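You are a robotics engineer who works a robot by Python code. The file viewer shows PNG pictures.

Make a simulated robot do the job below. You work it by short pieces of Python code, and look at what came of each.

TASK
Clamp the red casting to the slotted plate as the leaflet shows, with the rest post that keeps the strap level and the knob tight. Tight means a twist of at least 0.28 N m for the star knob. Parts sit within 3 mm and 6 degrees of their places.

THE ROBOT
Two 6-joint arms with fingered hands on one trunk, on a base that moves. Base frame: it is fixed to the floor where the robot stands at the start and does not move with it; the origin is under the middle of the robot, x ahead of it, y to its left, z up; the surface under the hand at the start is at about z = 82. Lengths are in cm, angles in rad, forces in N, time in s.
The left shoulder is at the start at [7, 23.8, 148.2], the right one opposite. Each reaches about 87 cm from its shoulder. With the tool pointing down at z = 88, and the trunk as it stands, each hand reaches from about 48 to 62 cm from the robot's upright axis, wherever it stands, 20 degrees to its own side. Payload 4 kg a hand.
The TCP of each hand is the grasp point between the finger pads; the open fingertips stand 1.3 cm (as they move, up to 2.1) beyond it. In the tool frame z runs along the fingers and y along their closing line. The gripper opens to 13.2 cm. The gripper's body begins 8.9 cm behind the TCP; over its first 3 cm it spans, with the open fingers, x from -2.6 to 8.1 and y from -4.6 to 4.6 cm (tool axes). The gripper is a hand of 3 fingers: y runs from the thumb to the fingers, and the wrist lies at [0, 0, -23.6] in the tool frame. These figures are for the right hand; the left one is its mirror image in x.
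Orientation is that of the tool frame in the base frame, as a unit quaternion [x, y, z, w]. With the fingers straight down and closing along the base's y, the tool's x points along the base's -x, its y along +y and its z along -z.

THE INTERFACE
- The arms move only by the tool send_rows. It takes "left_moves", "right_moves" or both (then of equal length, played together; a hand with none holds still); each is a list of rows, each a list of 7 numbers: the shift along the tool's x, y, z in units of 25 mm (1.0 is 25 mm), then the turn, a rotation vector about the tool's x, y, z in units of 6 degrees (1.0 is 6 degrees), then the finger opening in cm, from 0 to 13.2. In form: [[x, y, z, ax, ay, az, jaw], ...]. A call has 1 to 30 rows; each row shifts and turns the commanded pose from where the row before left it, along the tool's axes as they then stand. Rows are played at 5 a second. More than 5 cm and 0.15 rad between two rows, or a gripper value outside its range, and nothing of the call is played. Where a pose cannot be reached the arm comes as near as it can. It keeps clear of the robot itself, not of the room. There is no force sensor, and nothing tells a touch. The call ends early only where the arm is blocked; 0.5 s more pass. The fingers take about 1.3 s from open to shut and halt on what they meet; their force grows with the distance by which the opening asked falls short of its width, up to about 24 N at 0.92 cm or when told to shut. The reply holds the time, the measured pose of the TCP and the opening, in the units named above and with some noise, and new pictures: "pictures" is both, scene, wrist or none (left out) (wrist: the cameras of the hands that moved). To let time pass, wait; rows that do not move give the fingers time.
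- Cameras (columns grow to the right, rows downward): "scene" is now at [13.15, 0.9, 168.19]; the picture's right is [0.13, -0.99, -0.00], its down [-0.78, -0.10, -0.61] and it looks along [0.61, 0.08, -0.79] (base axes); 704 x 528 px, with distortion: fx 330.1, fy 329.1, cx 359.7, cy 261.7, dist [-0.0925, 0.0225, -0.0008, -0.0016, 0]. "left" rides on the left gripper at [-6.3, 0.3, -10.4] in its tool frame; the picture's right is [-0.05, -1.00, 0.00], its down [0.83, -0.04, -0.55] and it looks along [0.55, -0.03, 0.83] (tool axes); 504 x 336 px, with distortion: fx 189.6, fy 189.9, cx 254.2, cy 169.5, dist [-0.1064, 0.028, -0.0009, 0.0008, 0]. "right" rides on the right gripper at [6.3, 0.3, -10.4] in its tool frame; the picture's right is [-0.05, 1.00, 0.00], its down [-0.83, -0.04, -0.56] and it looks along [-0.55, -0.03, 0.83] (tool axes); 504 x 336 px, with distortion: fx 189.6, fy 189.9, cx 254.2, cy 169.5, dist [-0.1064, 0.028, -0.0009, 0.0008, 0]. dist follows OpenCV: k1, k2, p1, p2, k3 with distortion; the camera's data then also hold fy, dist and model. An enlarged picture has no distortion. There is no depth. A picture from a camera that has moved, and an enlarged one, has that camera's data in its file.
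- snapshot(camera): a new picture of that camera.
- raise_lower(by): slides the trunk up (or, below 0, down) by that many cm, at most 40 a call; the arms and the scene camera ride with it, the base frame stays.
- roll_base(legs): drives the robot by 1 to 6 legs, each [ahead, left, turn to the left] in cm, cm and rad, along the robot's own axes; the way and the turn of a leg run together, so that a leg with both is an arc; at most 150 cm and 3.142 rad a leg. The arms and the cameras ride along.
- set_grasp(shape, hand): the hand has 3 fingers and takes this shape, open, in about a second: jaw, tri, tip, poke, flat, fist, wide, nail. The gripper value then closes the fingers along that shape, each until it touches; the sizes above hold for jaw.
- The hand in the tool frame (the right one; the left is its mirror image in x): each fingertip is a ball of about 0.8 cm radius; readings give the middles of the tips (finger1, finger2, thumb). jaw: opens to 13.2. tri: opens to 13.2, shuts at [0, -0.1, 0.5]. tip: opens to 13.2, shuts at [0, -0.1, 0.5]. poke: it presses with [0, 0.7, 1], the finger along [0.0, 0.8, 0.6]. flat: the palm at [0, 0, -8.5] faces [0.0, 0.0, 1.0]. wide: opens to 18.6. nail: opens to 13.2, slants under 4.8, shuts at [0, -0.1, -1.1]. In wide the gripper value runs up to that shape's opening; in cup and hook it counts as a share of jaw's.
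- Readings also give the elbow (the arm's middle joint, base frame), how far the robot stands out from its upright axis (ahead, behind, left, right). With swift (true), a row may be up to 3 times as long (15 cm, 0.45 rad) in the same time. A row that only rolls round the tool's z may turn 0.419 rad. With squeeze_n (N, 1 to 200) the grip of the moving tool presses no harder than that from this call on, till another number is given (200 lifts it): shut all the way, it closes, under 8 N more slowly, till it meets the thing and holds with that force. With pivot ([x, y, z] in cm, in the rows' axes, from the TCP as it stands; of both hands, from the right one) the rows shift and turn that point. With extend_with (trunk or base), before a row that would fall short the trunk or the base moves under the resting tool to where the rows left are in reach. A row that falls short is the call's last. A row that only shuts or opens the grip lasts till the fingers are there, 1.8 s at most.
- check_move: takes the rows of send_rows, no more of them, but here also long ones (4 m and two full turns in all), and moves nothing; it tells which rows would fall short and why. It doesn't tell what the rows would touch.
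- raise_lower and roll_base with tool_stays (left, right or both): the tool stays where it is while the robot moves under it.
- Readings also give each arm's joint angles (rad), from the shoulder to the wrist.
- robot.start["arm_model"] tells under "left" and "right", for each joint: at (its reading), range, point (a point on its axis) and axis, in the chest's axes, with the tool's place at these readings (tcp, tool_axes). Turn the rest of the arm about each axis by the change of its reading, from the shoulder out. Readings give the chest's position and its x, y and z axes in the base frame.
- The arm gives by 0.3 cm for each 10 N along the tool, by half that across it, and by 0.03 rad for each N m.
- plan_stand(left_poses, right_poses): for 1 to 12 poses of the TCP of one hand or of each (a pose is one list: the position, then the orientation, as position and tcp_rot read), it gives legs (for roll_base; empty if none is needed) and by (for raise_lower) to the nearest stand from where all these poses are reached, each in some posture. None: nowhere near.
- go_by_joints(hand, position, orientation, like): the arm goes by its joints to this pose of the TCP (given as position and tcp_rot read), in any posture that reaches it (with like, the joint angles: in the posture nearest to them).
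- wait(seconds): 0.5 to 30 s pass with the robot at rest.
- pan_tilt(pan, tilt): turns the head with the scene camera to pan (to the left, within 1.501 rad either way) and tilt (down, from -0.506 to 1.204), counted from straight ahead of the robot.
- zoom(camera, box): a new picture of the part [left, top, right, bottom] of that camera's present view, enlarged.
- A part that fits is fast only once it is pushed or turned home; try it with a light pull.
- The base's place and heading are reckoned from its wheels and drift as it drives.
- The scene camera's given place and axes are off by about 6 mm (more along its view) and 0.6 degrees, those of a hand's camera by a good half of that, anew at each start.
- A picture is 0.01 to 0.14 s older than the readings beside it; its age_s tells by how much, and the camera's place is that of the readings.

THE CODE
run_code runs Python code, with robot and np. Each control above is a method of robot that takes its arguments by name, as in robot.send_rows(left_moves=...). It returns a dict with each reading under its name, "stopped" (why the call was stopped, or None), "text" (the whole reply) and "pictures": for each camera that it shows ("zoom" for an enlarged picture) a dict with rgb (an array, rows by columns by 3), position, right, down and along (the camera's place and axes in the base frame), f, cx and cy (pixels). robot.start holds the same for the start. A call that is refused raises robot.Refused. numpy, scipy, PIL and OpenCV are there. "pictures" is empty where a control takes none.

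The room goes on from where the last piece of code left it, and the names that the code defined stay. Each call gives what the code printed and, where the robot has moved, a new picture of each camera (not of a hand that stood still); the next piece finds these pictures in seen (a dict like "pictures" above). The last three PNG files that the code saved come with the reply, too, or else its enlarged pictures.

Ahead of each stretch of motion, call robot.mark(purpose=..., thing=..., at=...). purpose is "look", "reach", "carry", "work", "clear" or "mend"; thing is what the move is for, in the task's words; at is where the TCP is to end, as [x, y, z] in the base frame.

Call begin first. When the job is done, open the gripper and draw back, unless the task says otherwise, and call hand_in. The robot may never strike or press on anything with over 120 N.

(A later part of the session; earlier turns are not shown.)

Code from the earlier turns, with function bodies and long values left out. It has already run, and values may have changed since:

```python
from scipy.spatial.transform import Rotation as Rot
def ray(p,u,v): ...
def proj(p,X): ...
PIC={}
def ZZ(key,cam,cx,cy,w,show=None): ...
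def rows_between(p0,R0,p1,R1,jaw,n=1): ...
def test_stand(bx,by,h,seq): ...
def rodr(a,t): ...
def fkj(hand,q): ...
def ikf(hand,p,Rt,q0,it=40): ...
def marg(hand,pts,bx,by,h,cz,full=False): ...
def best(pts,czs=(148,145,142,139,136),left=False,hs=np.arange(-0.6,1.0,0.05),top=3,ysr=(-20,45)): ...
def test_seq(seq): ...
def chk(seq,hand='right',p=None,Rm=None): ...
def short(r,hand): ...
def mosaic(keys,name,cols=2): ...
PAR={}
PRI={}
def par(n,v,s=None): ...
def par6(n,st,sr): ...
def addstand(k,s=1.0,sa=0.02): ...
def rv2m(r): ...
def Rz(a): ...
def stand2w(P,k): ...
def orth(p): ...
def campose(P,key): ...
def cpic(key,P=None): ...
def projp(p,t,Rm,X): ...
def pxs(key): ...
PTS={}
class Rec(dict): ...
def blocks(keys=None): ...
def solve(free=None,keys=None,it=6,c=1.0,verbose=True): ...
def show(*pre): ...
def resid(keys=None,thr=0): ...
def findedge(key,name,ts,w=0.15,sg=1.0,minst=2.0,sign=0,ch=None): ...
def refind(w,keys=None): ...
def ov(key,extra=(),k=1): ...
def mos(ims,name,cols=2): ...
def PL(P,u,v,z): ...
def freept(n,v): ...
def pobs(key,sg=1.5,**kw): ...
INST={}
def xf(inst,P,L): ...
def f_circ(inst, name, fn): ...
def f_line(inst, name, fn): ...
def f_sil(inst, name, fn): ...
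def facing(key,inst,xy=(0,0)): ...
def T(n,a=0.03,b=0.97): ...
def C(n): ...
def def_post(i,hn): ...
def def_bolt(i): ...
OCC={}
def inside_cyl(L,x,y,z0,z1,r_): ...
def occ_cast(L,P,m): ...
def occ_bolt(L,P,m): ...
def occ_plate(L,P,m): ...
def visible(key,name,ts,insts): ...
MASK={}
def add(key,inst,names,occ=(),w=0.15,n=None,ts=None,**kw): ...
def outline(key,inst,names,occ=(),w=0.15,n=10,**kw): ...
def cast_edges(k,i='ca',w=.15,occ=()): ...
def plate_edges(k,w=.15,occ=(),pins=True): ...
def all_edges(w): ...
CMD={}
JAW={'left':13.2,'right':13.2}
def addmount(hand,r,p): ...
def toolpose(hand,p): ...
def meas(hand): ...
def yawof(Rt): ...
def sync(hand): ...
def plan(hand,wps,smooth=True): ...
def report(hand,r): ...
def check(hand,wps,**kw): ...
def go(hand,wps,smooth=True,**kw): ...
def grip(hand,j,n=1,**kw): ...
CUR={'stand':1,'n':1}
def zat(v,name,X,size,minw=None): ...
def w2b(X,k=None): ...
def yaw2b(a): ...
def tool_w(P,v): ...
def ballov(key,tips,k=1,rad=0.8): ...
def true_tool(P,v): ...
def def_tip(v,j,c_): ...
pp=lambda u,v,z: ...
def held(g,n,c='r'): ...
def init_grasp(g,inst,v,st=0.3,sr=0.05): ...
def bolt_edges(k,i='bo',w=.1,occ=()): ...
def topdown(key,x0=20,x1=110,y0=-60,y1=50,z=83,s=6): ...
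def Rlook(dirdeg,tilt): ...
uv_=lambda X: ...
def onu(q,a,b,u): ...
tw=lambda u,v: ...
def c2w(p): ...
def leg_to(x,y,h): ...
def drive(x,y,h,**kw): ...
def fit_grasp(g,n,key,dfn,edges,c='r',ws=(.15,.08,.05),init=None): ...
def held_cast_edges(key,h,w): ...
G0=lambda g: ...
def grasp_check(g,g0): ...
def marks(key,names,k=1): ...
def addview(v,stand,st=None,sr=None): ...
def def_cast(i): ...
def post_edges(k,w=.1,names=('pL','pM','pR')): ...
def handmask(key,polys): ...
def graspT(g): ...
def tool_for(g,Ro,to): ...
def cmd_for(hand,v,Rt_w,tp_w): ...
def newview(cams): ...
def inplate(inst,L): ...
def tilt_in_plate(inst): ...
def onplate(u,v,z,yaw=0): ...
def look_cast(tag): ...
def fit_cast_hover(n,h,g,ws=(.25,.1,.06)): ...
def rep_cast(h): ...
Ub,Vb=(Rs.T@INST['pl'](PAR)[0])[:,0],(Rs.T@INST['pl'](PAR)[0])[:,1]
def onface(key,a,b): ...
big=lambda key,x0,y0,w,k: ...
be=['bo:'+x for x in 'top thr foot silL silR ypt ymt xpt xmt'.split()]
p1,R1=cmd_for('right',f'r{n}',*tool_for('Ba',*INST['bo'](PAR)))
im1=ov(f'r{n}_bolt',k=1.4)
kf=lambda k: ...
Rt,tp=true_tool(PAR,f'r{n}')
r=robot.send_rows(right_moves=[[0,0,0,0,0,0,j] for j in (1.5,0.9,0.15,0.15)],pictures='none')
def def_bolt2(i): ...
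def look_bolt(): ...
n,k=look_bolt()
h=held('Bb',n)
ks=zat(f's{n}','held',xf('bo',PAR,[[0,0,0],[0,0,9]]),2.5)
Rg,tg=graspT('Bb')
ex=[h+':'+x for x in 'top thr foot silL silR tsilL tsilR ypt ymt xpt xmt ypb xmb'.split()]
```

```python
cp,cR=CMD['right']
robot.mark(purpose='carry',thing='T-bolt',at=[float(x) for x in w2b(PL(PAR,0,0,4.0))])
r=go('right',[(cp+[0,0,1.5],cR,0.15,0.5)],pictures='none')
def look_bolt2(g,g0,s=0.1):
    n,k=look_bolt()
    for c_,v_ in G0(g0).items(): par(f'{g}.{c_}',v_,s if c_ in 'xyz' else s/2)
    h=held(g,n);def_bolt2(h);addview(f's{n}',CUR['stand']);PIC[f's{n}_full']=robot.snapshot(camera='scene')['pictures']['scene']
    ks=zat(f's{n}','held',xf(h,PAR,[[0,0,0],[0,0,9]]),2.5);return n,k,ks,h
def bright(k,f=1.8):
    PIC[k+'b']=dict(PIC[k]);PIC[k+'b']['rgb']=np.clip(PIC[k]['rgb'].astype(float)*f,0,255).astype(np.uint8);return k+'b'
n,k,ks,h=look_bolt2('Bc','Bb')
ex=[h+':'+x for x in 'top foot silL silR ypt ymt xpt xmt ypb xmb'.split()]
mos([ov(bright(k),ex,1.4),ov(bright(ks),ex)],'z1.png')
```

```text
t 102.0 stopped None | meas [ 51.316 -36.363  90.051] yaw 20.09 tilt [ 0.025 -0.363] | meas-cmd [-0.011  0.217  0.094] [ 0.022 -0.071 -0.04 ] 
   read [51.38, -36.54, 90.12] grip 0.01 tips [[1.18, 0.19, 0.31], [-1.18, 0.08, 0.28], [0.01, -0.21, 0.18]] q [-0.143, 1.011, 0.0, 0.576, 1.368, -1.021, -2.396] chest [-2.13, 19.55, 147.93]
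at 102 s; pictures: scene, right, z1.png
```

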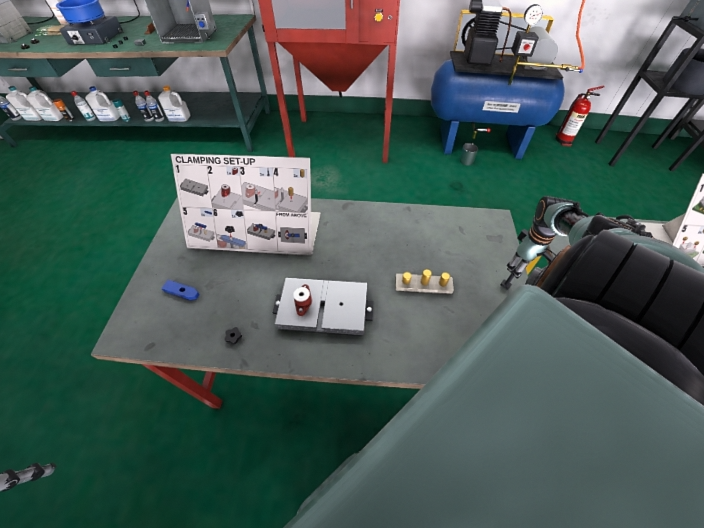

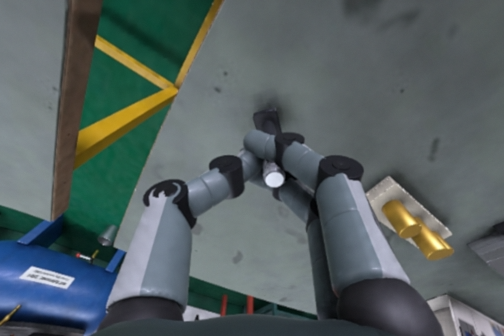

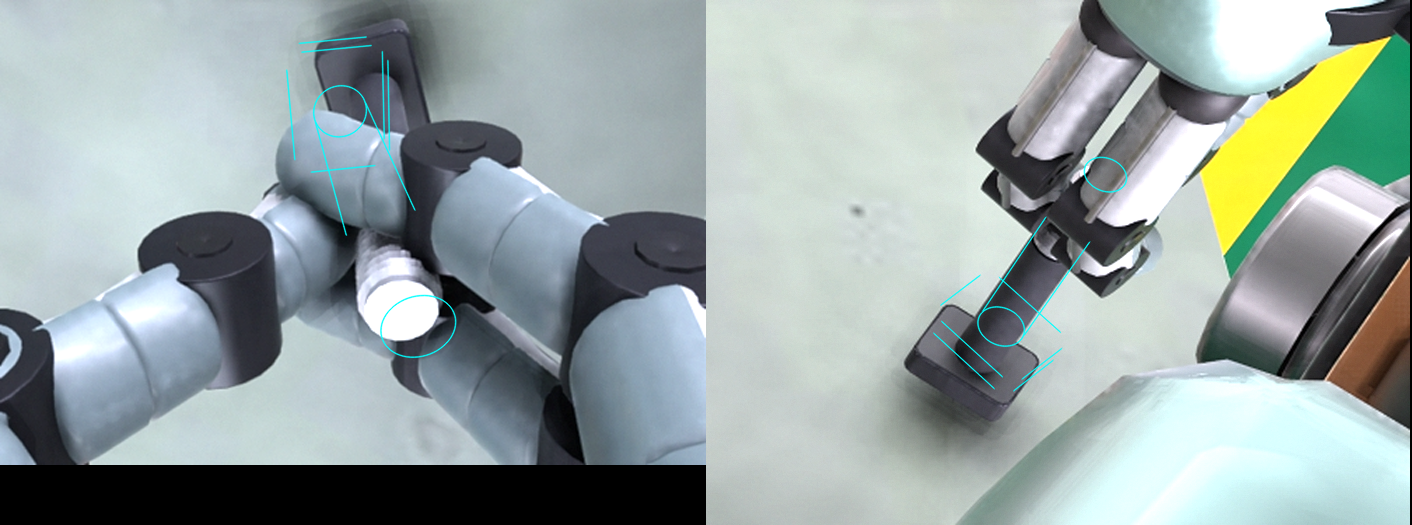

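```python
def bolt_pts(h):
    PTS[h+'.top']=lambda P:xf(h,P,[0,0,P['bo.h']])
    for nm,(sx,sy) in dict(c1=(-1,-1),c2=(-1,1),c3=(1,1),c4=(1,-1)).items():
        PTS[f'{h}.{nm}']=lambda P,sx=sx,sy=sy:xf(h,P,[sx*(P['B.l']-.08),sy*(P['B.w']-.08),P['B.hh']])
bolt_pts(h)
for c_ in 'xyz': PRI['Bc.'+c_]=(PAR['Bc.'+c_],2)
for c_ in ('rx','ry','a'): PRI['Bc.'+c_]=(0,.3)
pobs(k,sg=2,**{h+'.top':(402/1.4,310/1.4),h+'.c1':(317/1.4,57/1.4),h+'.c2':(407/1.4,30/1.4)})
pobs(ks,sg=2,**{h+'.c3':(909-706,352),h+'.c2':(1001-706,403),h+'.c4':(949-706,307),h+'.c1':(1038-706,356)})
solve(lambda m:m.startswith('Bc.'),lambda kk:kk in(k,ks),c=10);show('Bc');resid(lambda kk:kk in(k,ks))
Rg,tg=graspT('Bc');print('axis in tool',[tg+Rg@np.array([0,0,z]) for z in (0,5.8,9)]);print('head corners above table',xf(h,PAR,[[a*1.4,b*1.1,0] for a in(-1,1) for b in (-1,1)])[:,2]-PAR['zt'])
mos([ov(k+'b',ex,1.4),ov(ks+'b',ex)],'z1.png')
```

```text
solve: params 6 cost 4.6 iters 3 step 0.0008
Bc.x=0.0032(0.04) Bc.y=1.288(0.058) Bc.z=6.601(0.097) Bc.a=0.2523(0.026) Bc.rx=-0.0164(0.0086) Bc.ry=-0.0099(0.0095)
P:r24_held n6 0.13 | P:s24_held n8 0.61
axis in tool [array([0.003, 1.288, 6.601]), array([0.061, 1.192, 0.802]), array([ 0.093,  1.14 , -2.397])]
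head corners above table [1.029 1.046 1.058 1.075]
at 102 s; pictures: z1.png
```

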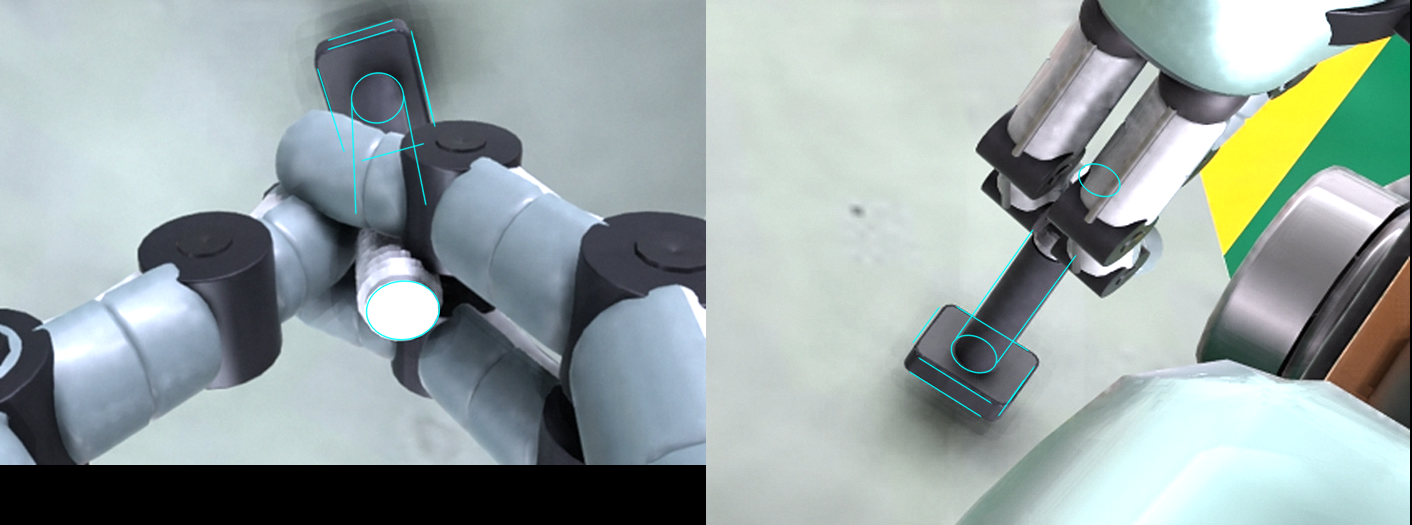

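```python
k_old=k
r=robot.wait(seconds=1.5);report('right',r)
n,k,ks,h=look_bolt2('Bd','Bc')
ex=[h+':'+x for x in 'top foot silL silR ypt ymt xpt xmt ypb xmb'.split()]
mos([ov(bright(k),ex,1.4),ov(bright(ks),ex)],'z1.png')
```

```text
t 103.5 stopped None | meas [ 51.314 -36.374  90.032] yaw 20.09 tilt [-0.003 -0.334] | meas-cmd [-0.014  0.206  0.075] [ 0.051 -0.043 -0.037] 
   read [51.38, -36.55, 90.1] grip 0.01 tips [[1.18, 0.19, 0.31], [-1.18, 0.08, 0.28], [0.01, -0.21, 0.18]] q [-0.14, 1.011, 0.0, 0.572, 1.367, -1.023, -2.398] chest [-2.13, 19.55, 147.93]
at 104 s; pictures: scene, z1.png
```

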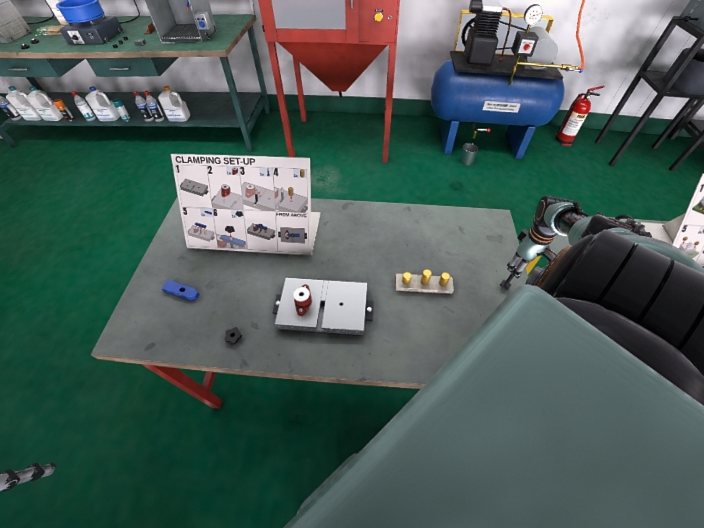

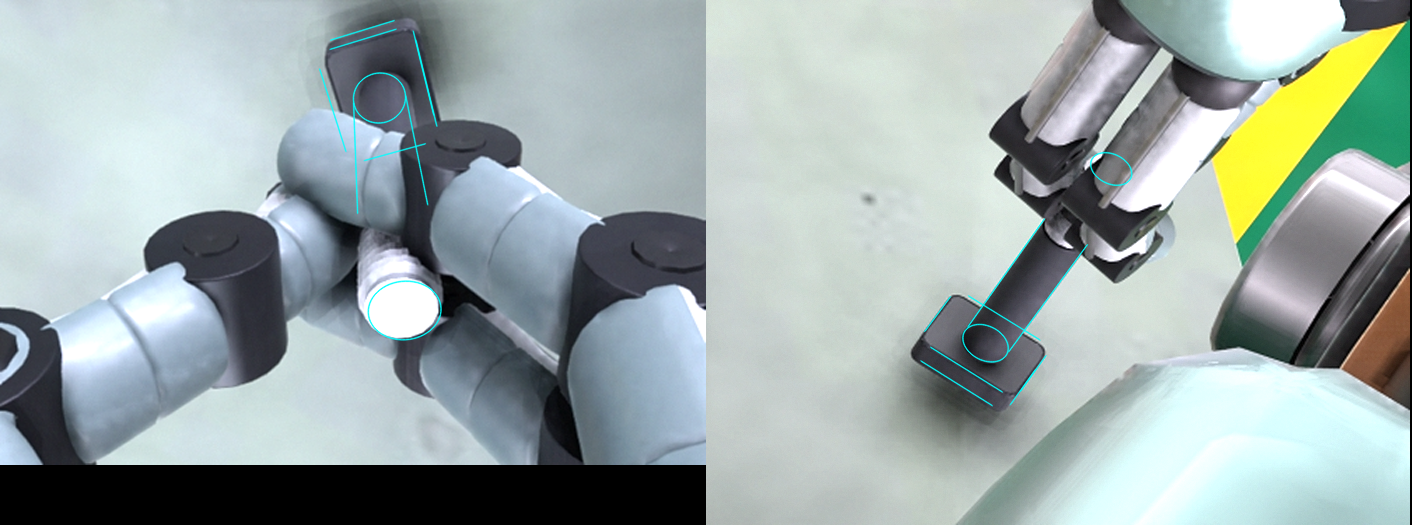

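```python
FM_BOLT=[[(0,335),(120,335),(135,200),(150,178),(195,176),(208,154),(236,153),(243,144),(243,130),(256,127),(275,132),(303,131),(306,147),(330,152),(364,158),(368,180),(410,335),(300,335),(306,222),(276,200),(285,186),(286,172),(278,162),(263,160),(262,176),(266,188),(244,183),(240,198),(190,222),(195,335)]]
def held_bolt_edges(key,h,w,occ=()):
    if key[0]=='r':
        handmask(key,FM_BOLT);add(key,h,'top',w=w,n=24,sg=1.5);outline(key,h,'ypt ymt ypb ymb xmb xmt',occ,w=w,n=10);add(key,h,'silL silR',w=min(w,.06),ts=np.linspace(.02,.25,5),sg=2)
    else:
        outline(key,h,'ypt ymt xpt xmt ypb ymb xpb xmb',occ,w=w,n=8);add(key,h,'silL silR',occ,w=min(w,.1),ts=np.linspace(.1,.75,10))
for w in (.2,.1,.05):
    held_bolt_edges(k,h,w);held_bolt_edges(ks,h,w);solve(lambda m:m.startswith('Bd.'),lambda kk:kk in(k,ks),c=2,verbose=False)
show('Bd');mos([ov(k,k=1.4),ov(ks)],'z1.png')
p1,R1=cmd_for('right',f'r{n}',*tool_for('Bd',*onplate(-10.2,0,-1.75,0)));print(p1,yawof(R1),np.degrees(R1[:2,2]))
cp,cR=CMD['right'];zc_=cp[2]+1.6
from scipy.spatial.transform import Slerp
sl=Slerp([0,1],Rot.from_matrix([cR,R1]));Rf=lambda f:sl(f).as_matrix()
wb=lambda u,v,z:np.r_[w2b(tw(u,v))[:2],z]
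wp=[(wb(59.5,-17,cp[2]+1),Rf(.04),.15,1.2),(wb(50,-3,zc_),Rf(.3),.15,2.6),(wb(41,14,zc_),Rf(.65),.15,2.8),(wb(38,27,zc_-.4),Rf(.9),.15,2.8),(p1-1.5*Vb-.7*Ub+[0,0,.3],R1,.15,2.2),(p1,R1,.15,.9)]
print(wb(61,-17.5,0),cp);check('right',wp)
```

```text
Bd.x=0.018(0.0063) Bd.y=1.41(0.0066) Bd.z=6.606(0.018) Bd.a=0.2606(0.0087) Bd.rx=-0.0351(0.0013) Bd.ry=-0.0124(0.0018)
[46.974 21.187 90.27 ] -33.03608513878238 [-1.757 -1.296]
[ 50.657 -36.255   0.   ] [ 51.327 -36.58   89.957]
28 rows: every row is in reach
at 104 s; pictures: scene, z1.png
```

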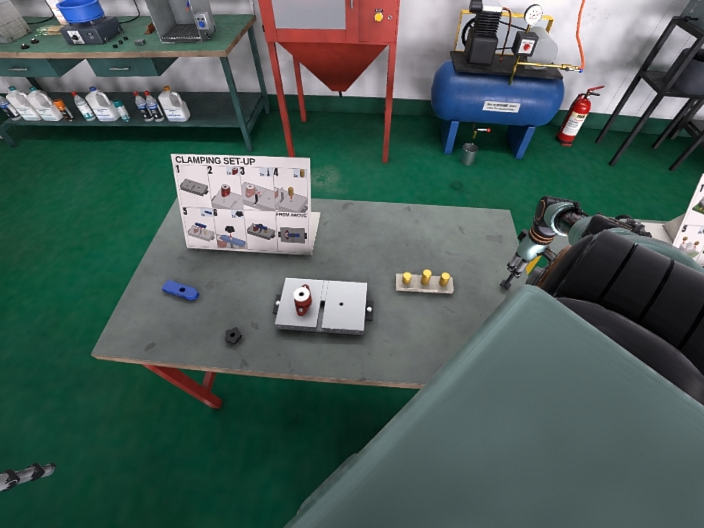

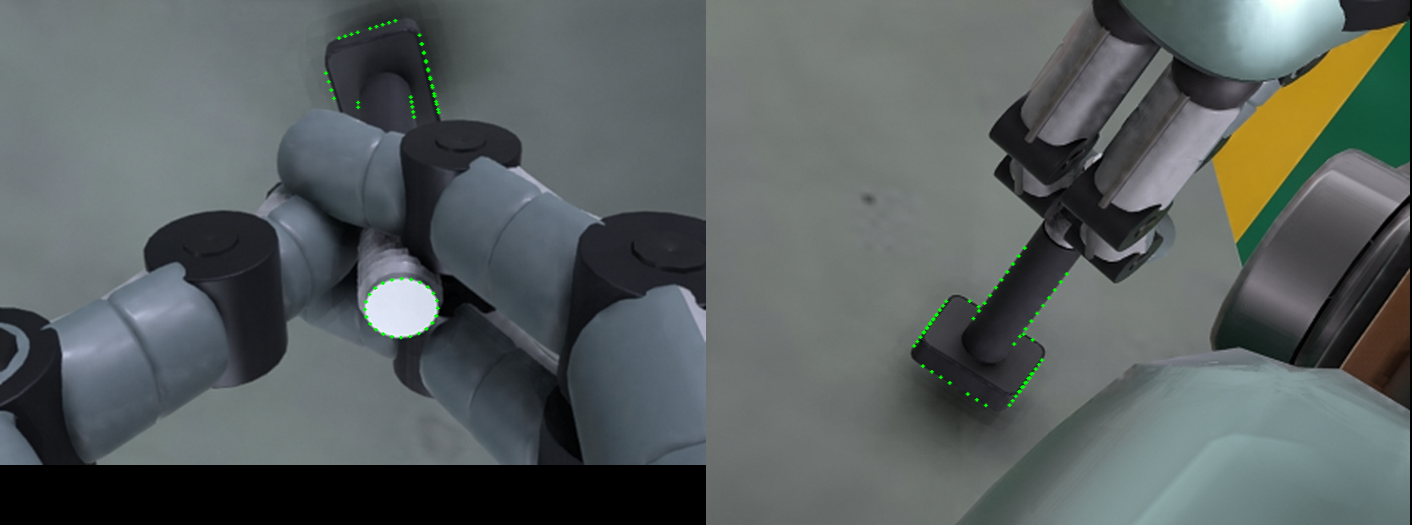

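```python
r=go('right',wp)
def look_slot(g,g0,s=0.15):
    n,k,ks,h=look_bolt2(g,g0,s)
    ZZ(f'r{n}_plateA','right',165,130,230);ZZ(f'r{n}_plateB','right',350,130,230);zat(f'r{n}','mouth',np.r_[xf(h,PAR,[[0,0,0]]),[PL(PAR,-6,0,0)]],2.6)
    zat(f's{n}','plate',xf('pl',PAR,[0,0,0]),11.5);zat(f's{n}','mouth',np.r_[xf(h,PAR,[[0,0,0]]),[PL(PAR,-6.5,0,0)]],2.6)
    for kk in ('plateA','plateB','mouth'): handmask(f'r{n}_{kk}',FM_BOLT)
    return n,k,ks,h
n,k,ks,h=look_slot('Be','Bd')
ex=[h+':'+x for x in 'top foot silL silR ypt ymt xpt xmt ypb xmb'.split()];pe=['pl:'+x for x in 'nL nR sL sR sE hole far left right nb'.split()]
mos([ov(bright(f'r{n}_mouth',1.4),ex+pe,1.4),ov(f'r{n}_plateA',ex+pe,1.4),ov(f's{n}_plate',ex+pe),ov(bright(f's{n}_mouth',1.4),ex+pe)],'z1.png')
```

```text
t 110.3 stopped None | meas [47.051 21.165 90.219] yaw -32.78 tilt [-1.713 -1.4  ] | meas-cmd [ 0.077 -0.022 -0.051] [-0.097 -0.038  0.261] 
   read [47.02, 21.26, 90.29] grip 0.01 tips [[1.18, 0.19, 0.31], [-1.18, 0.08, 0.28], [0.01, -0.21, 0.18]] q [0.098, -0.04, 0.0, 1.489, -0.045, -1.623, -0.492] chest [-1.98, 19.81, 148.02]
at 110 s; pictures: scene, right, z1.png
```

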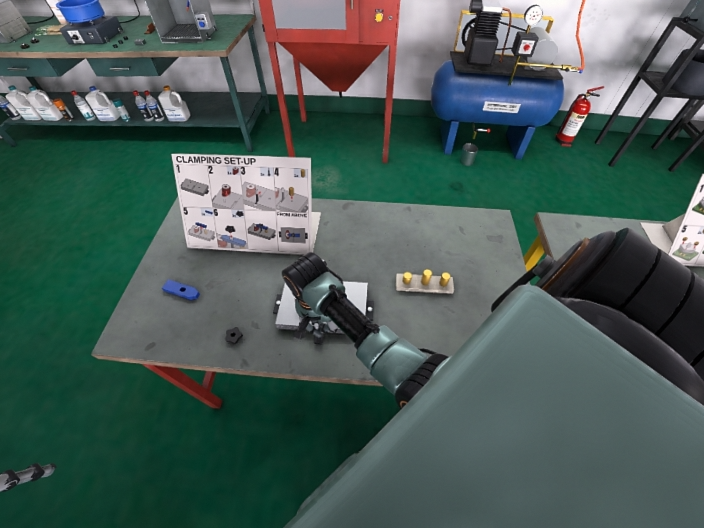

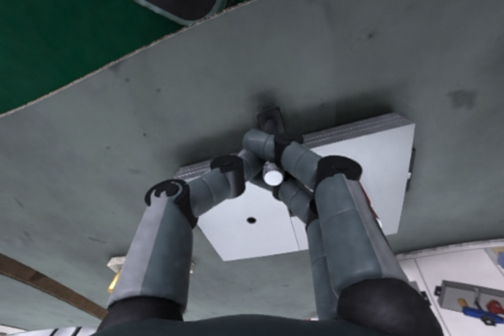

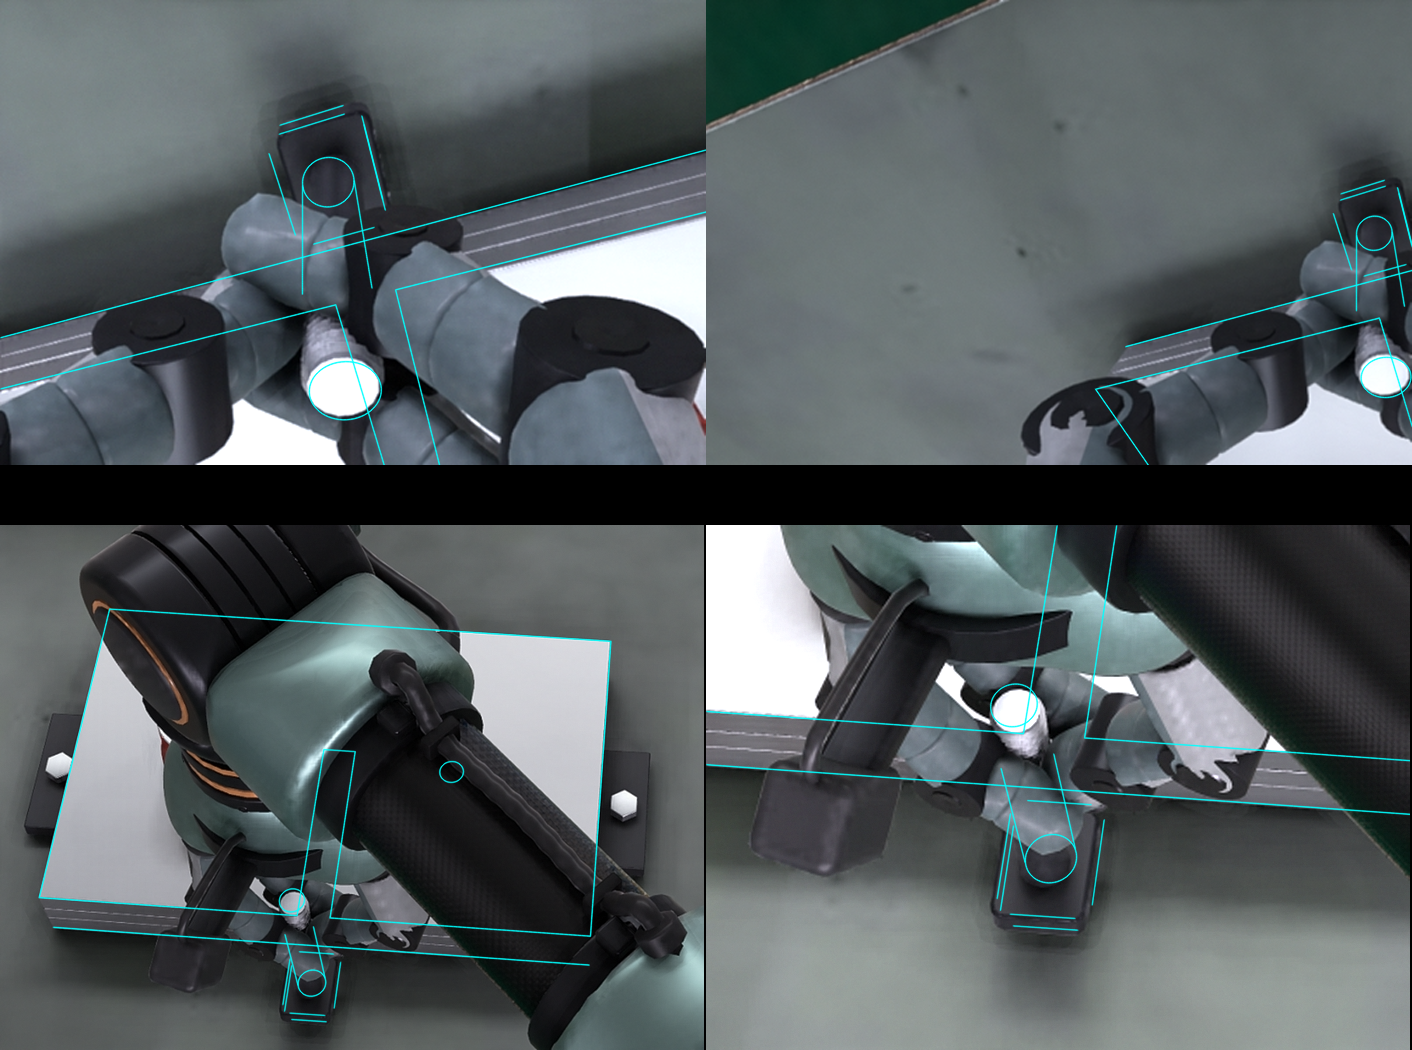

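```python
def smask(key,polys,src):
    out=[]
    for poly in polys:
        X=np.array([(lambda od:od[0]+od[1]*80)(ray(PIC[src],*uv)) for uv in poly]);out.append([tuple(x) for x in proj(PIC[key],X)])
    MASK[key]=out
SM=[[(70,0),(380,0),(470,90),(490,180),(704,400),(704,525),(525,525),(440,425),(345,440),(338,428),(328,445),(322,458),(300,458),(278,432),(262,440),(235,425),(220,475),(140,465),(150,380),(150,200),(70,70)]]
ZZ(f'r{n}_plateC','right',265,230,130);handmask(f'r{n}_plateC',FM_BOLT)
for kk in ('plate','mouth'): smask(f's{n}_{kk}',SM,f's{n}_plate')
def fit_slot(n,h,g,ws=(.2,.1,.06),scene=True):
    kf=lambda k:k.split('_')[0] in (f'r{n}',f's{n}')
    for w in ws:
        held_bolt_edges(f'r{n}_held',h,w,occ=('pl',))
        for kk in ('plateB','plateC','mouth'): plate_edges(f'r{n}_{kk}',w=w,occ=(h,),pins=False)
        if scene:
            plate_edges(f's{n}_plate',w=min(w,.1),pins=False);outline(f's{n}_mouth',h,'ypt ymt ypb ymb xmb',('pl',),w=w,n=10)
        solve(lambda m:m.startswith((g+'.',f'vr{n}.',f'vs{n}.')),kf,c=2 if w>.1 else 1,verbose=False)
def rep_bolt(h):
    print('head centre (bottom)',inplate(h,[0,0,0]),'front bottom corners',inplate(h,[[1.4,1.1,0],[1.4,-1.1,0]]).ravel(),'top',inplate(h,[0,0,9]),'tilt,yaw',tilt_in_plate(h))
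fit_slot(n,h,'Be');show('Be',f'vr{n}',f'vs{n}');rep_bolt(h)
solve();rep_bolt(h);show('Be','Bd','pl.h','B.')
mos([ov(f'r{n}_held',k=1.4),ov(f'r{n}_plateB',k=1.4),ov(f'r{n}_plateC',k=1.4),ov(f's{n}_mouth'),ov(f's{n}_plate')],'z1.png')
```

```text
Be.x=0.0728(0.02) Be.y=1.49(0.011) Be.z=6.655(0.065) Be.a=0.2378(0.011) Be.rx=-0.0472(0.0014) Be.ry=-0.0098(0.0037)
vr26.t0=-0.0234(0.033) vr26.r0=0.001(0.0013) vr26.t1=-0.0555(0.033) vr26.r1=-0.0014(0.0013) vr26.t2=0.0149(0.018) vr26.r2=-0.0018(0.0013)
vs26.t0=0.0051(0.037) vs26.r0=0(0.0004) vs26.t1=0.0007(0.037) vs26.r1=0.0002(0.0004) vs26.t2=0.0023(0.033) vs26.r2=-0.0004(0.0007)
head centre (bottom) [-10.154  -0.148  -1.979] front bottom corners [-8.736  0.928 -1.971 -8.773 -1.271 -1.991] top [-10.145  -0.227   7.02 ] tilt,yaw (array([ 0.06 , -0.507]), np.float64(-0.978515685417798))
solve: params 402 cost 1174.5 iters 4 step 0.0009
head centre (bottom) [-10.154  -0.146  -1.977] front bottom corners [-8.737  0.932 -1.968 -8.771 -1.267 -1.989] top [-10.147  -0.229   7.022] tilt,yaw (array([ 0.046, -0.529]), np.float64(-0.8848547254579158))
Be.x=0.076(0.026) Be.y=1.479(0.018) Be.z=6.648(0.069) Be.a=0.2391(0.011) Be.rx=-0.0472(0.0017) Be.ry=-0.0099(0.004)
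Bd.x=0.017(0.025) Bd.y=1.399(0.017) Bd.z=6.622(0.055) Bd.a=0.2613(0.0091) Bd.rx=-0.0352(0.0016) Bd.ry=-0.0113(0.0031)
pl.hv=12(0.0095) pl.hu=7.508(0.0061) pl.h=3.055(0.032) pl.hp=1.641(0.026)
B.rt=0.496(0.0024) B.r=0.5928(0.0025) B.r2=0.6(0) B.zt=6.228(0.019) B.hh=0.7474(0.023) B.l=1.398(0.0047) B.w=1.098(0.0034)
at 110 s; pictures: z1.png
```

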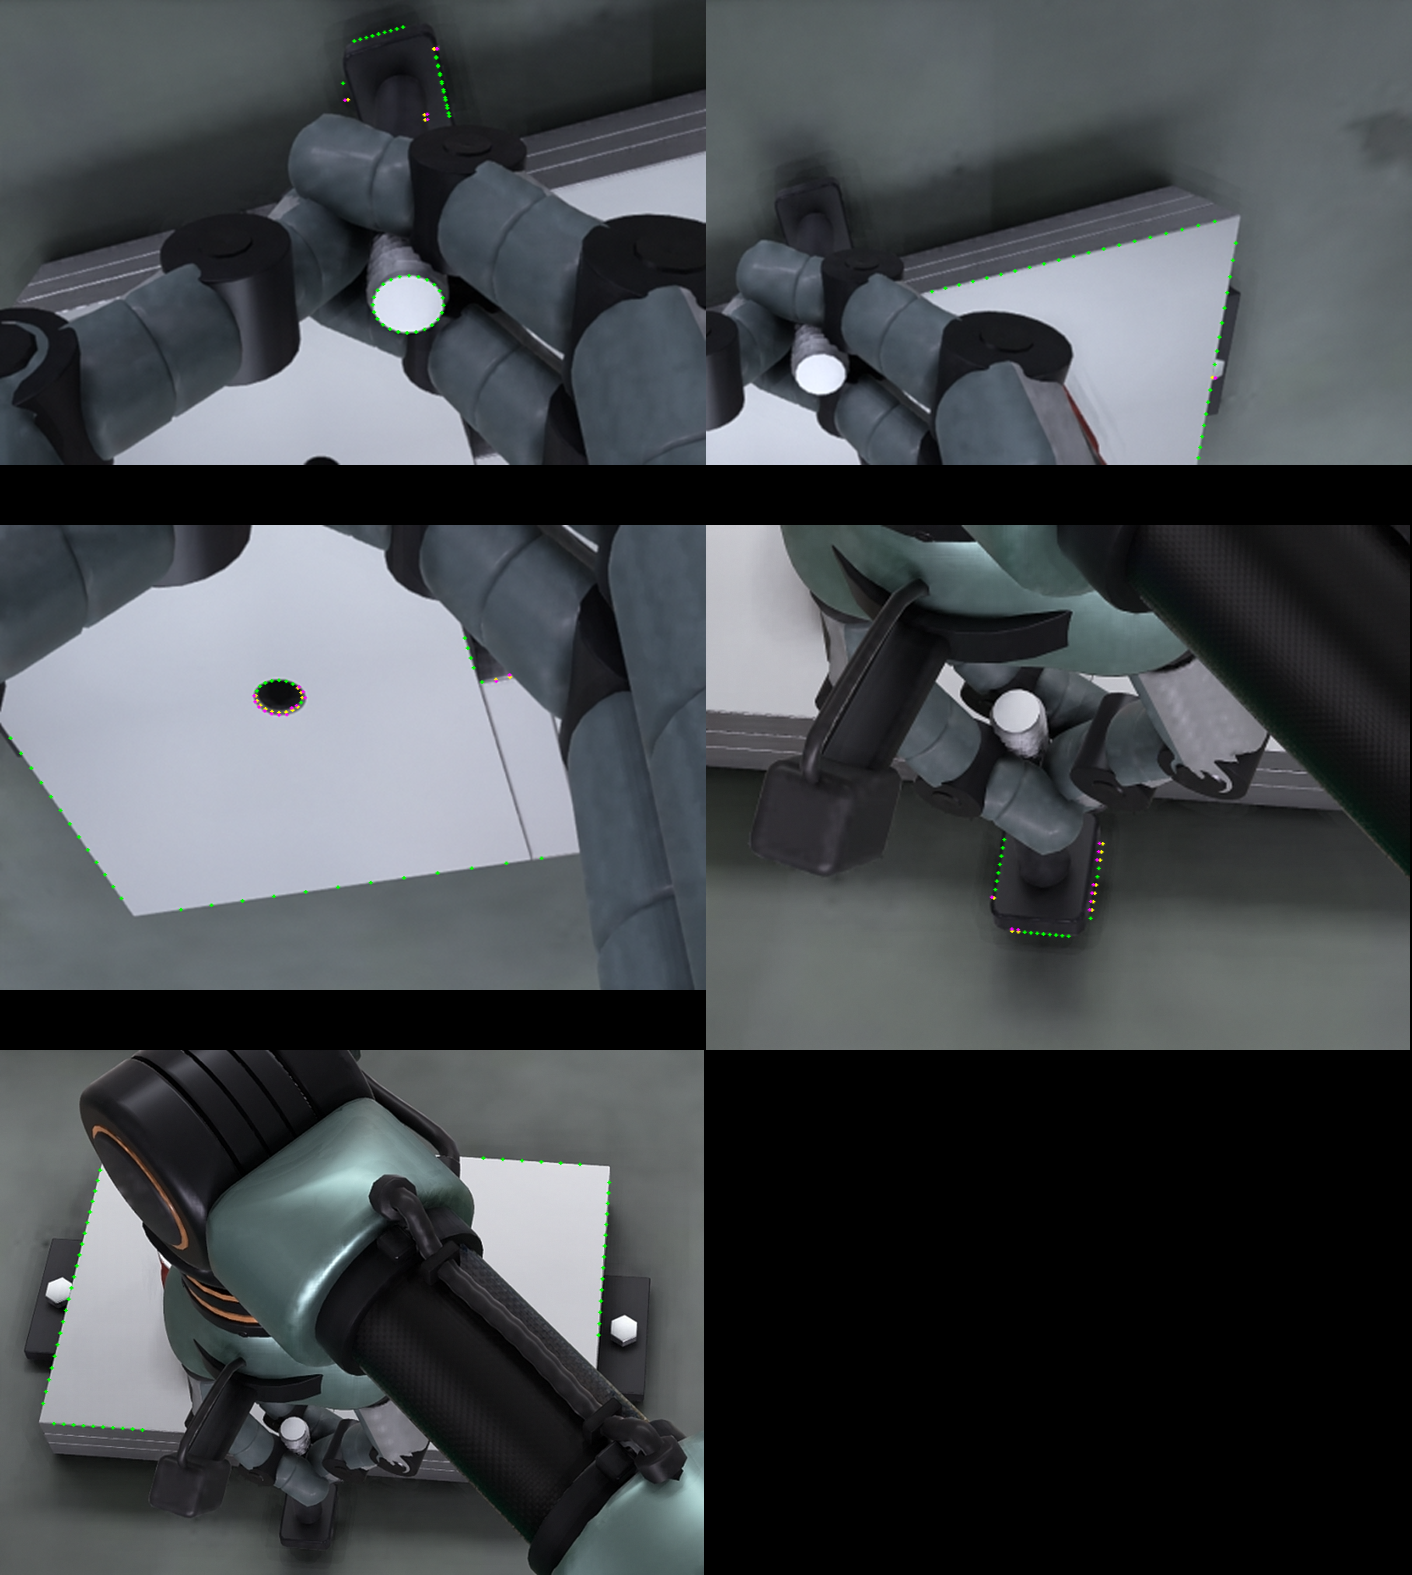

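```python
p1,R1=cmd_for('right',f'r{n}',*tool_for('Be',*onplate(-9.15,0,-1.89,0)))
cp,cR=CMD['right'];print(p1-cp)
r=go('right',[(p1-0.4*Ub,R1,.15,.7),(p1,R1,.15,.4)],smooth=False,pictures='none')
def slot_step(g,g0,s=0.03,scene=True):
    n,k,ks,h=look_slot(g,g0,s);PRI[g+'.rx']=(PAR[g+'.rx'],.05);PRI[g+'.y']=(PAR[g+'.y'],.2);PRI[g+'.a']=(PAR[g+'.a'],.03)
    ZZ(f'r{n}_plateC','right',265,210,130);handmask(f'r{n}_plateC',FM_BOLT)
    d=proj(PIC[f's{n}_plate'],w2b(true_tool(PAR,f'r{n}')[1]))[0]-proj(PIC['s26_plate'],w2b(true_tool(PAR,'r26')[1]))[0]
    SMn=[[(x+d[0]+(0 if x<700 else 60),y+d[1]+(0 if y<520 else 200)) for x,y in SM[0]]]
    for kk in ('plate','mouth'): smask(f's{n}_{kk}',SMn,f's{n}_plate')
    return n,k,ks,h
n,k,ks,h=slot_step('Bf','Be');fit_slot(n,h,'Bf');show('Bf');rep_bolt(h)
mos([ov(f'r{n}_held',k=1.4),ov(f'r{n}_plateB',k=1.4),ov(f'r{n}_plateC',k=1.4),ov(f's{n}_mouth')],'z1.png')
```

```text
[ 1.03  -0.121  0.098]
t 111.0 stopped None | meas [48.106 21.041 90.278] yaw -32.26 tilt [-1.929 -2.014] | meas-cmd [ 0.101 -0.024 -0.09 ] [-0.177  0.076 -0.103] 
   read [48.07, 21.08, 90.2] grip 0.01 tips [[1.18, 0.19, 0.31], [-1.18, 0.08, 0.28], [0.01, -0.21, 0.18]] q [0.129, -0.026, 0.0, 1.456, -0.04, -1.628, -0.501] chest [-1.93, 19.83, 148.02]
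Bf.x=0.017(0.012) Bf.y=1.564(0.0086) Bf.z=6.642(0.027) Bf.a=0.2471(0.0099) Bf.rx=-0.0587(0.0014) Bf.ry=-0.0178(0.0021)
head centre (bottom) [-9.178 -0.005 -1.915] front bottom corners [-7.78   1.098 -1.896 -7.776 -1.102 -1.91 ] top [-9.251 -0.061  7.085] tilt,yaw (array([-0.465, -0.36 ]), np.float64(0.09373372680120216))
at 111 s; pictures: scene, right, z1.png
```

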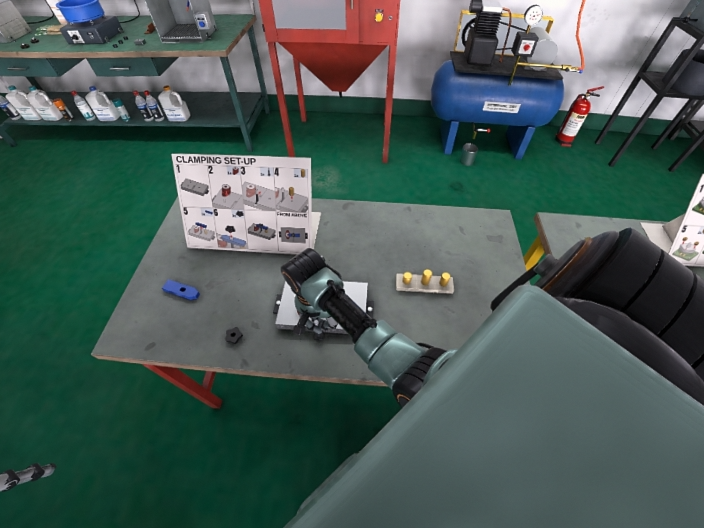

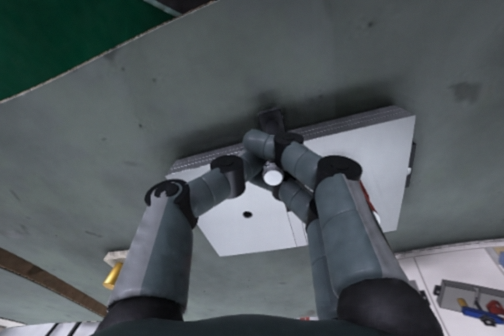

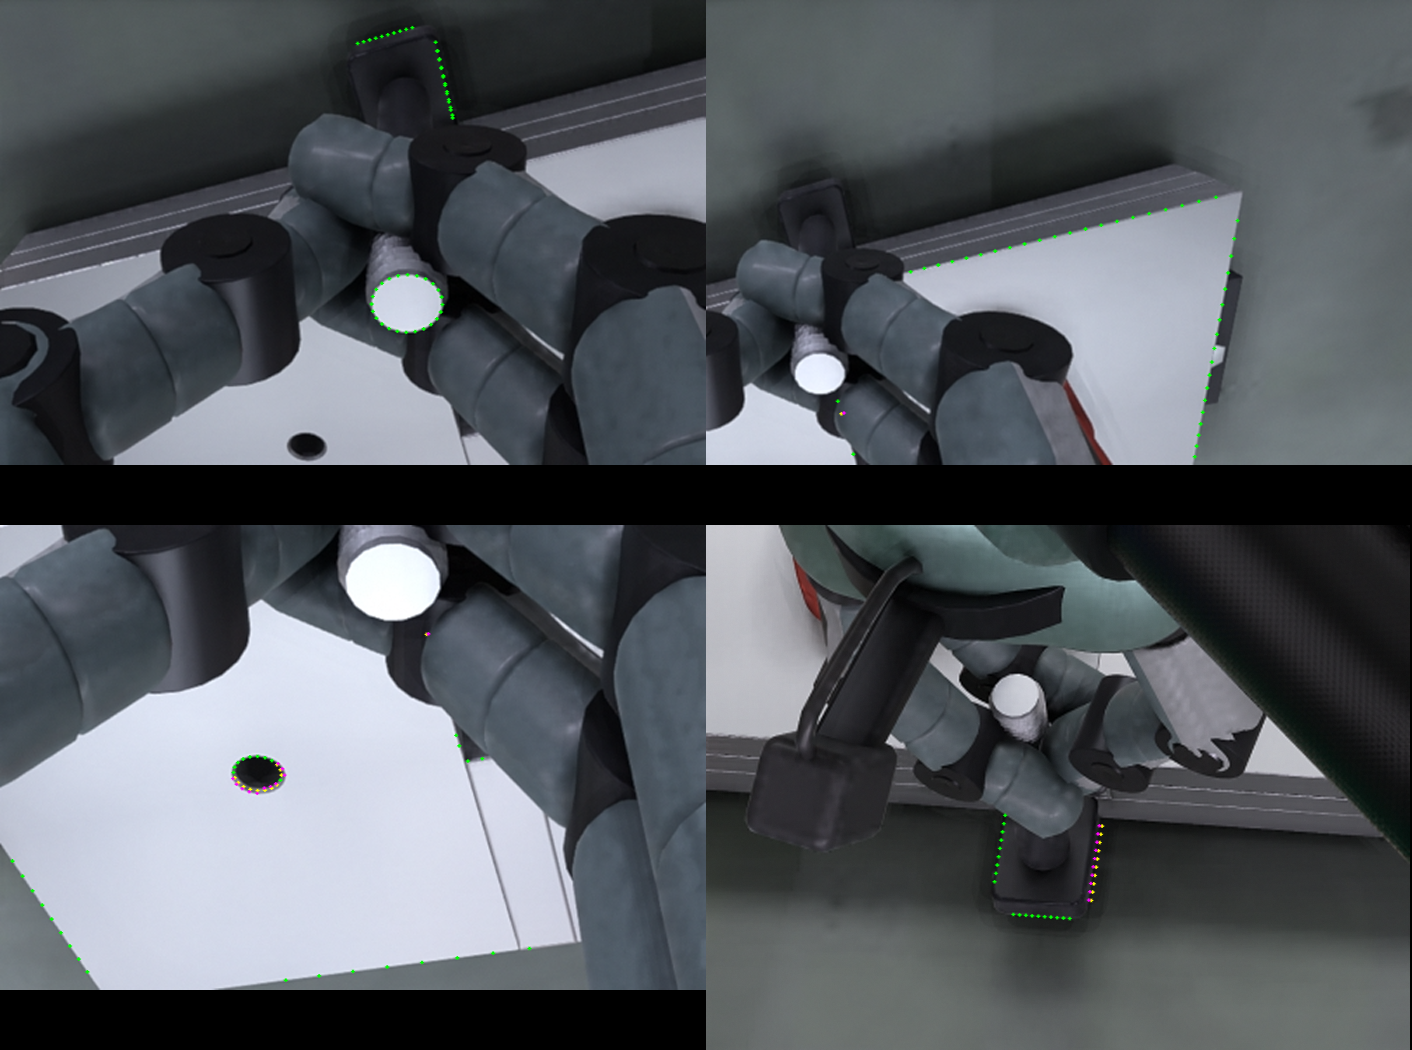

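```python
robot.mark(purpose='work',thing='T-bolt',at=[float(x) for x in CMD['right'][0]+9.3*Ub])
cp,cR=CMD['right']
r=go('right',[(cp+0.85*Ub+[0,0,0.01],cR,.15,.3)],smooth=False,pictures='none')
n,k,ks,h=slot_step('Bg','Bf',s=.1);fit_slot(n,h,'Bg',ws=(.3,.15,.06));show('Bg');rep_bolt(h)
mos([ov(bright(f'r{n}_held'),[h+':'+x for x in 'top foot silL silR ypt ymt xmt xmb'.split()],k=1.4),ov(f's{n}_mouth')],'z1.png')
```

```text
t 112.2 stopped None | meas [48.795 20.906 90.426] yaw -32.32 tilt [-1.966 -1.901] | meas-cmd [-0.017  0.106  0.048] [-0.065  0.111 -0.167] 
   read [48.77, 20.89, 90.4] grip 0.01 tips [[1.18, 0.19, 0.31], [-1.18, 0.08, 0.28], [0.01, -0.21, 0.18]] q [0.15, -0.012, 0.0, 1.433, -0.024, -1.627, -0.503] chest [-2.0, 19.82, 148.02]
Bg.x=0.2836(0.02) Bg.y=1.423(0.011) Bg.z=6.658(0.059) Bg.a=0.2825(0.01) Bg.rx=-0.0363(0.0015) Bg.ry=0.0275(0.0038)
head centre (bottom) [-8.51   0.036 -1.801] front bottom corners [-7.152  1.185 -1.859 -7.073 -1.013 -1.856] top [-8.147  0.063  7.192] tilt,yaw (array([2.316, 0.171]), np.float64(2.0481876186915082))
at 112 s; pictures: scene, right, z1.png
```

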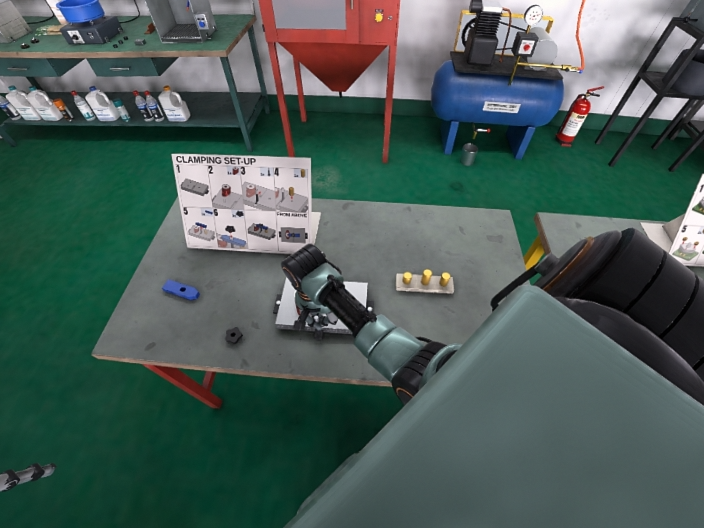

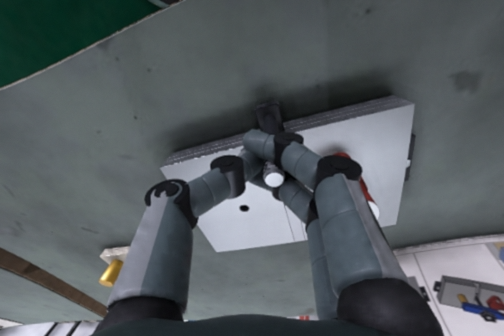

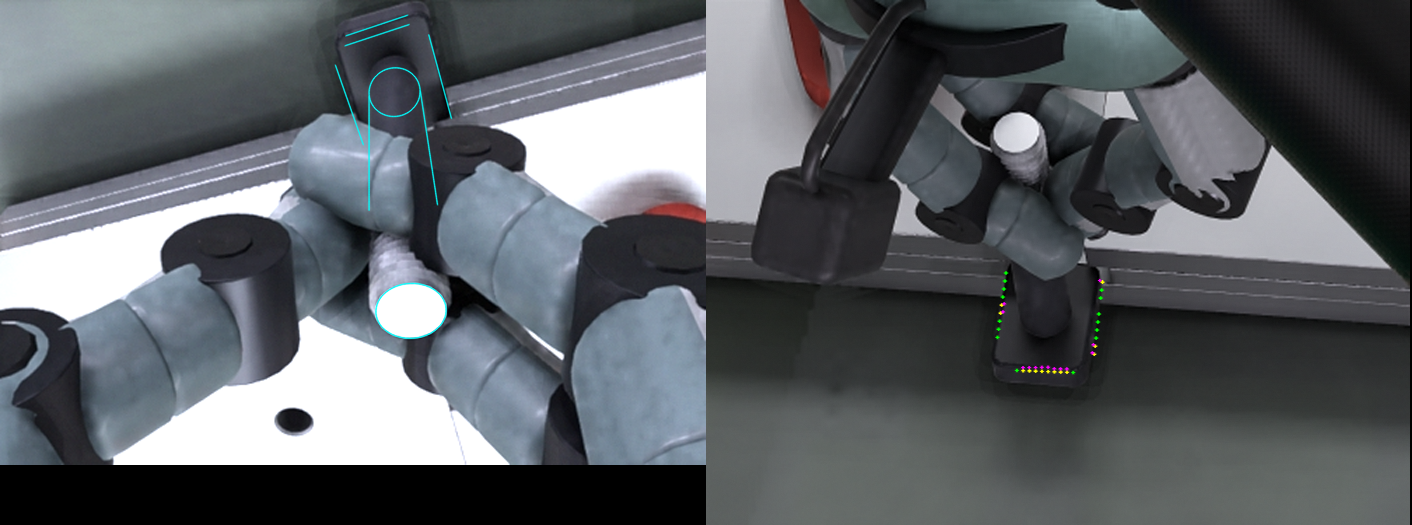

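```python
bolt_pts(h)
for c_ in 'xy': PRI['Bg.'+c_]=(PAR['Bg.'+c_],1)
PRI['Bg.z']=(6.64,.04);PRI['Bg.ry']=(0,.2)
PAR['Bg.x']+=0.25;PAR['Bg.ry']+=0.028
PIC[f'r{n}_held']=ZZ(f'r{n}_held','right',270,143,130)
fit_slot(n,h,'Bg',ws=(.1,.06));show('Bg');rep_bolt(h)
for nm,(p0,p1_) in dict(Tl=((1.2,-1.1),(1.2,-2.0)),Tr=((-1.2,-1.1),(-1.2,-2.0)),Tf=((1.2,-2.0),(-1.2,-2.0)),Lr=((-1.2,-1.1),(-.72,-1.1)),Ll=((1.2,-1.1),(.72,-1.1))).items():
    f_line('pl',nm,lambda P,p0=p0,p1_=p1_:((-P['pl.hu'],)+p0,(-P['pl.hu'],)+p1_))
f_line('pl','lay1',lambda P:((-P['pl.hu'],12,-1.1),(-P['pl.hu'],-12,-1.1)));f_line('pl','lay2',lambda P:((-P['pl.hu'],12,-2.0),(-P['pl.hu'],-12,-2.0)))
TS=['pl:'+x for x in 'Tl Tr Tf Lr Ll'.split()]
kz=zat(f's{n}','mz',PL(PAR,-8,0,-1.5),1.6,minw=30);kr=zat(f'r{n}','mz',PL(PAR,-8.3,0,-1.5),1.6,minw=40)
ex=[h+':'+x for x in 'foot ypt ymt xpt xmt xmb'.split()]
mos([ov(bright(kz,2.5)),ov(kz+'b',ex+TS),ov(bright(kr,2.2),k=1.4),ov(kr+'b',ex+TS+['pl:lay1','pl:lay2','pl:nb'],k=1.4)],'z1.png')
```

```text
Bg.x=0.6007(0.011) Bg.y=1.323(0.0072) Bg.z=6.654(0.034) Bg.a=0.2478(0.0085) Bg.rx=-0.0248(0.0011) Bg.ry=0.0639(0.0023)
head centre (bottom) [-8.846  0.026 -1.79 ] front bottom corners [-7.451  1.125 -1.906 -7.451 -1.075 -1.893] top [-8.142  0.078  7.182] tilt,yaw (array([4.487, 0.33 ]), np.float64(-0.02849655127036628))
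at 112 s; pictures: z1.png
```

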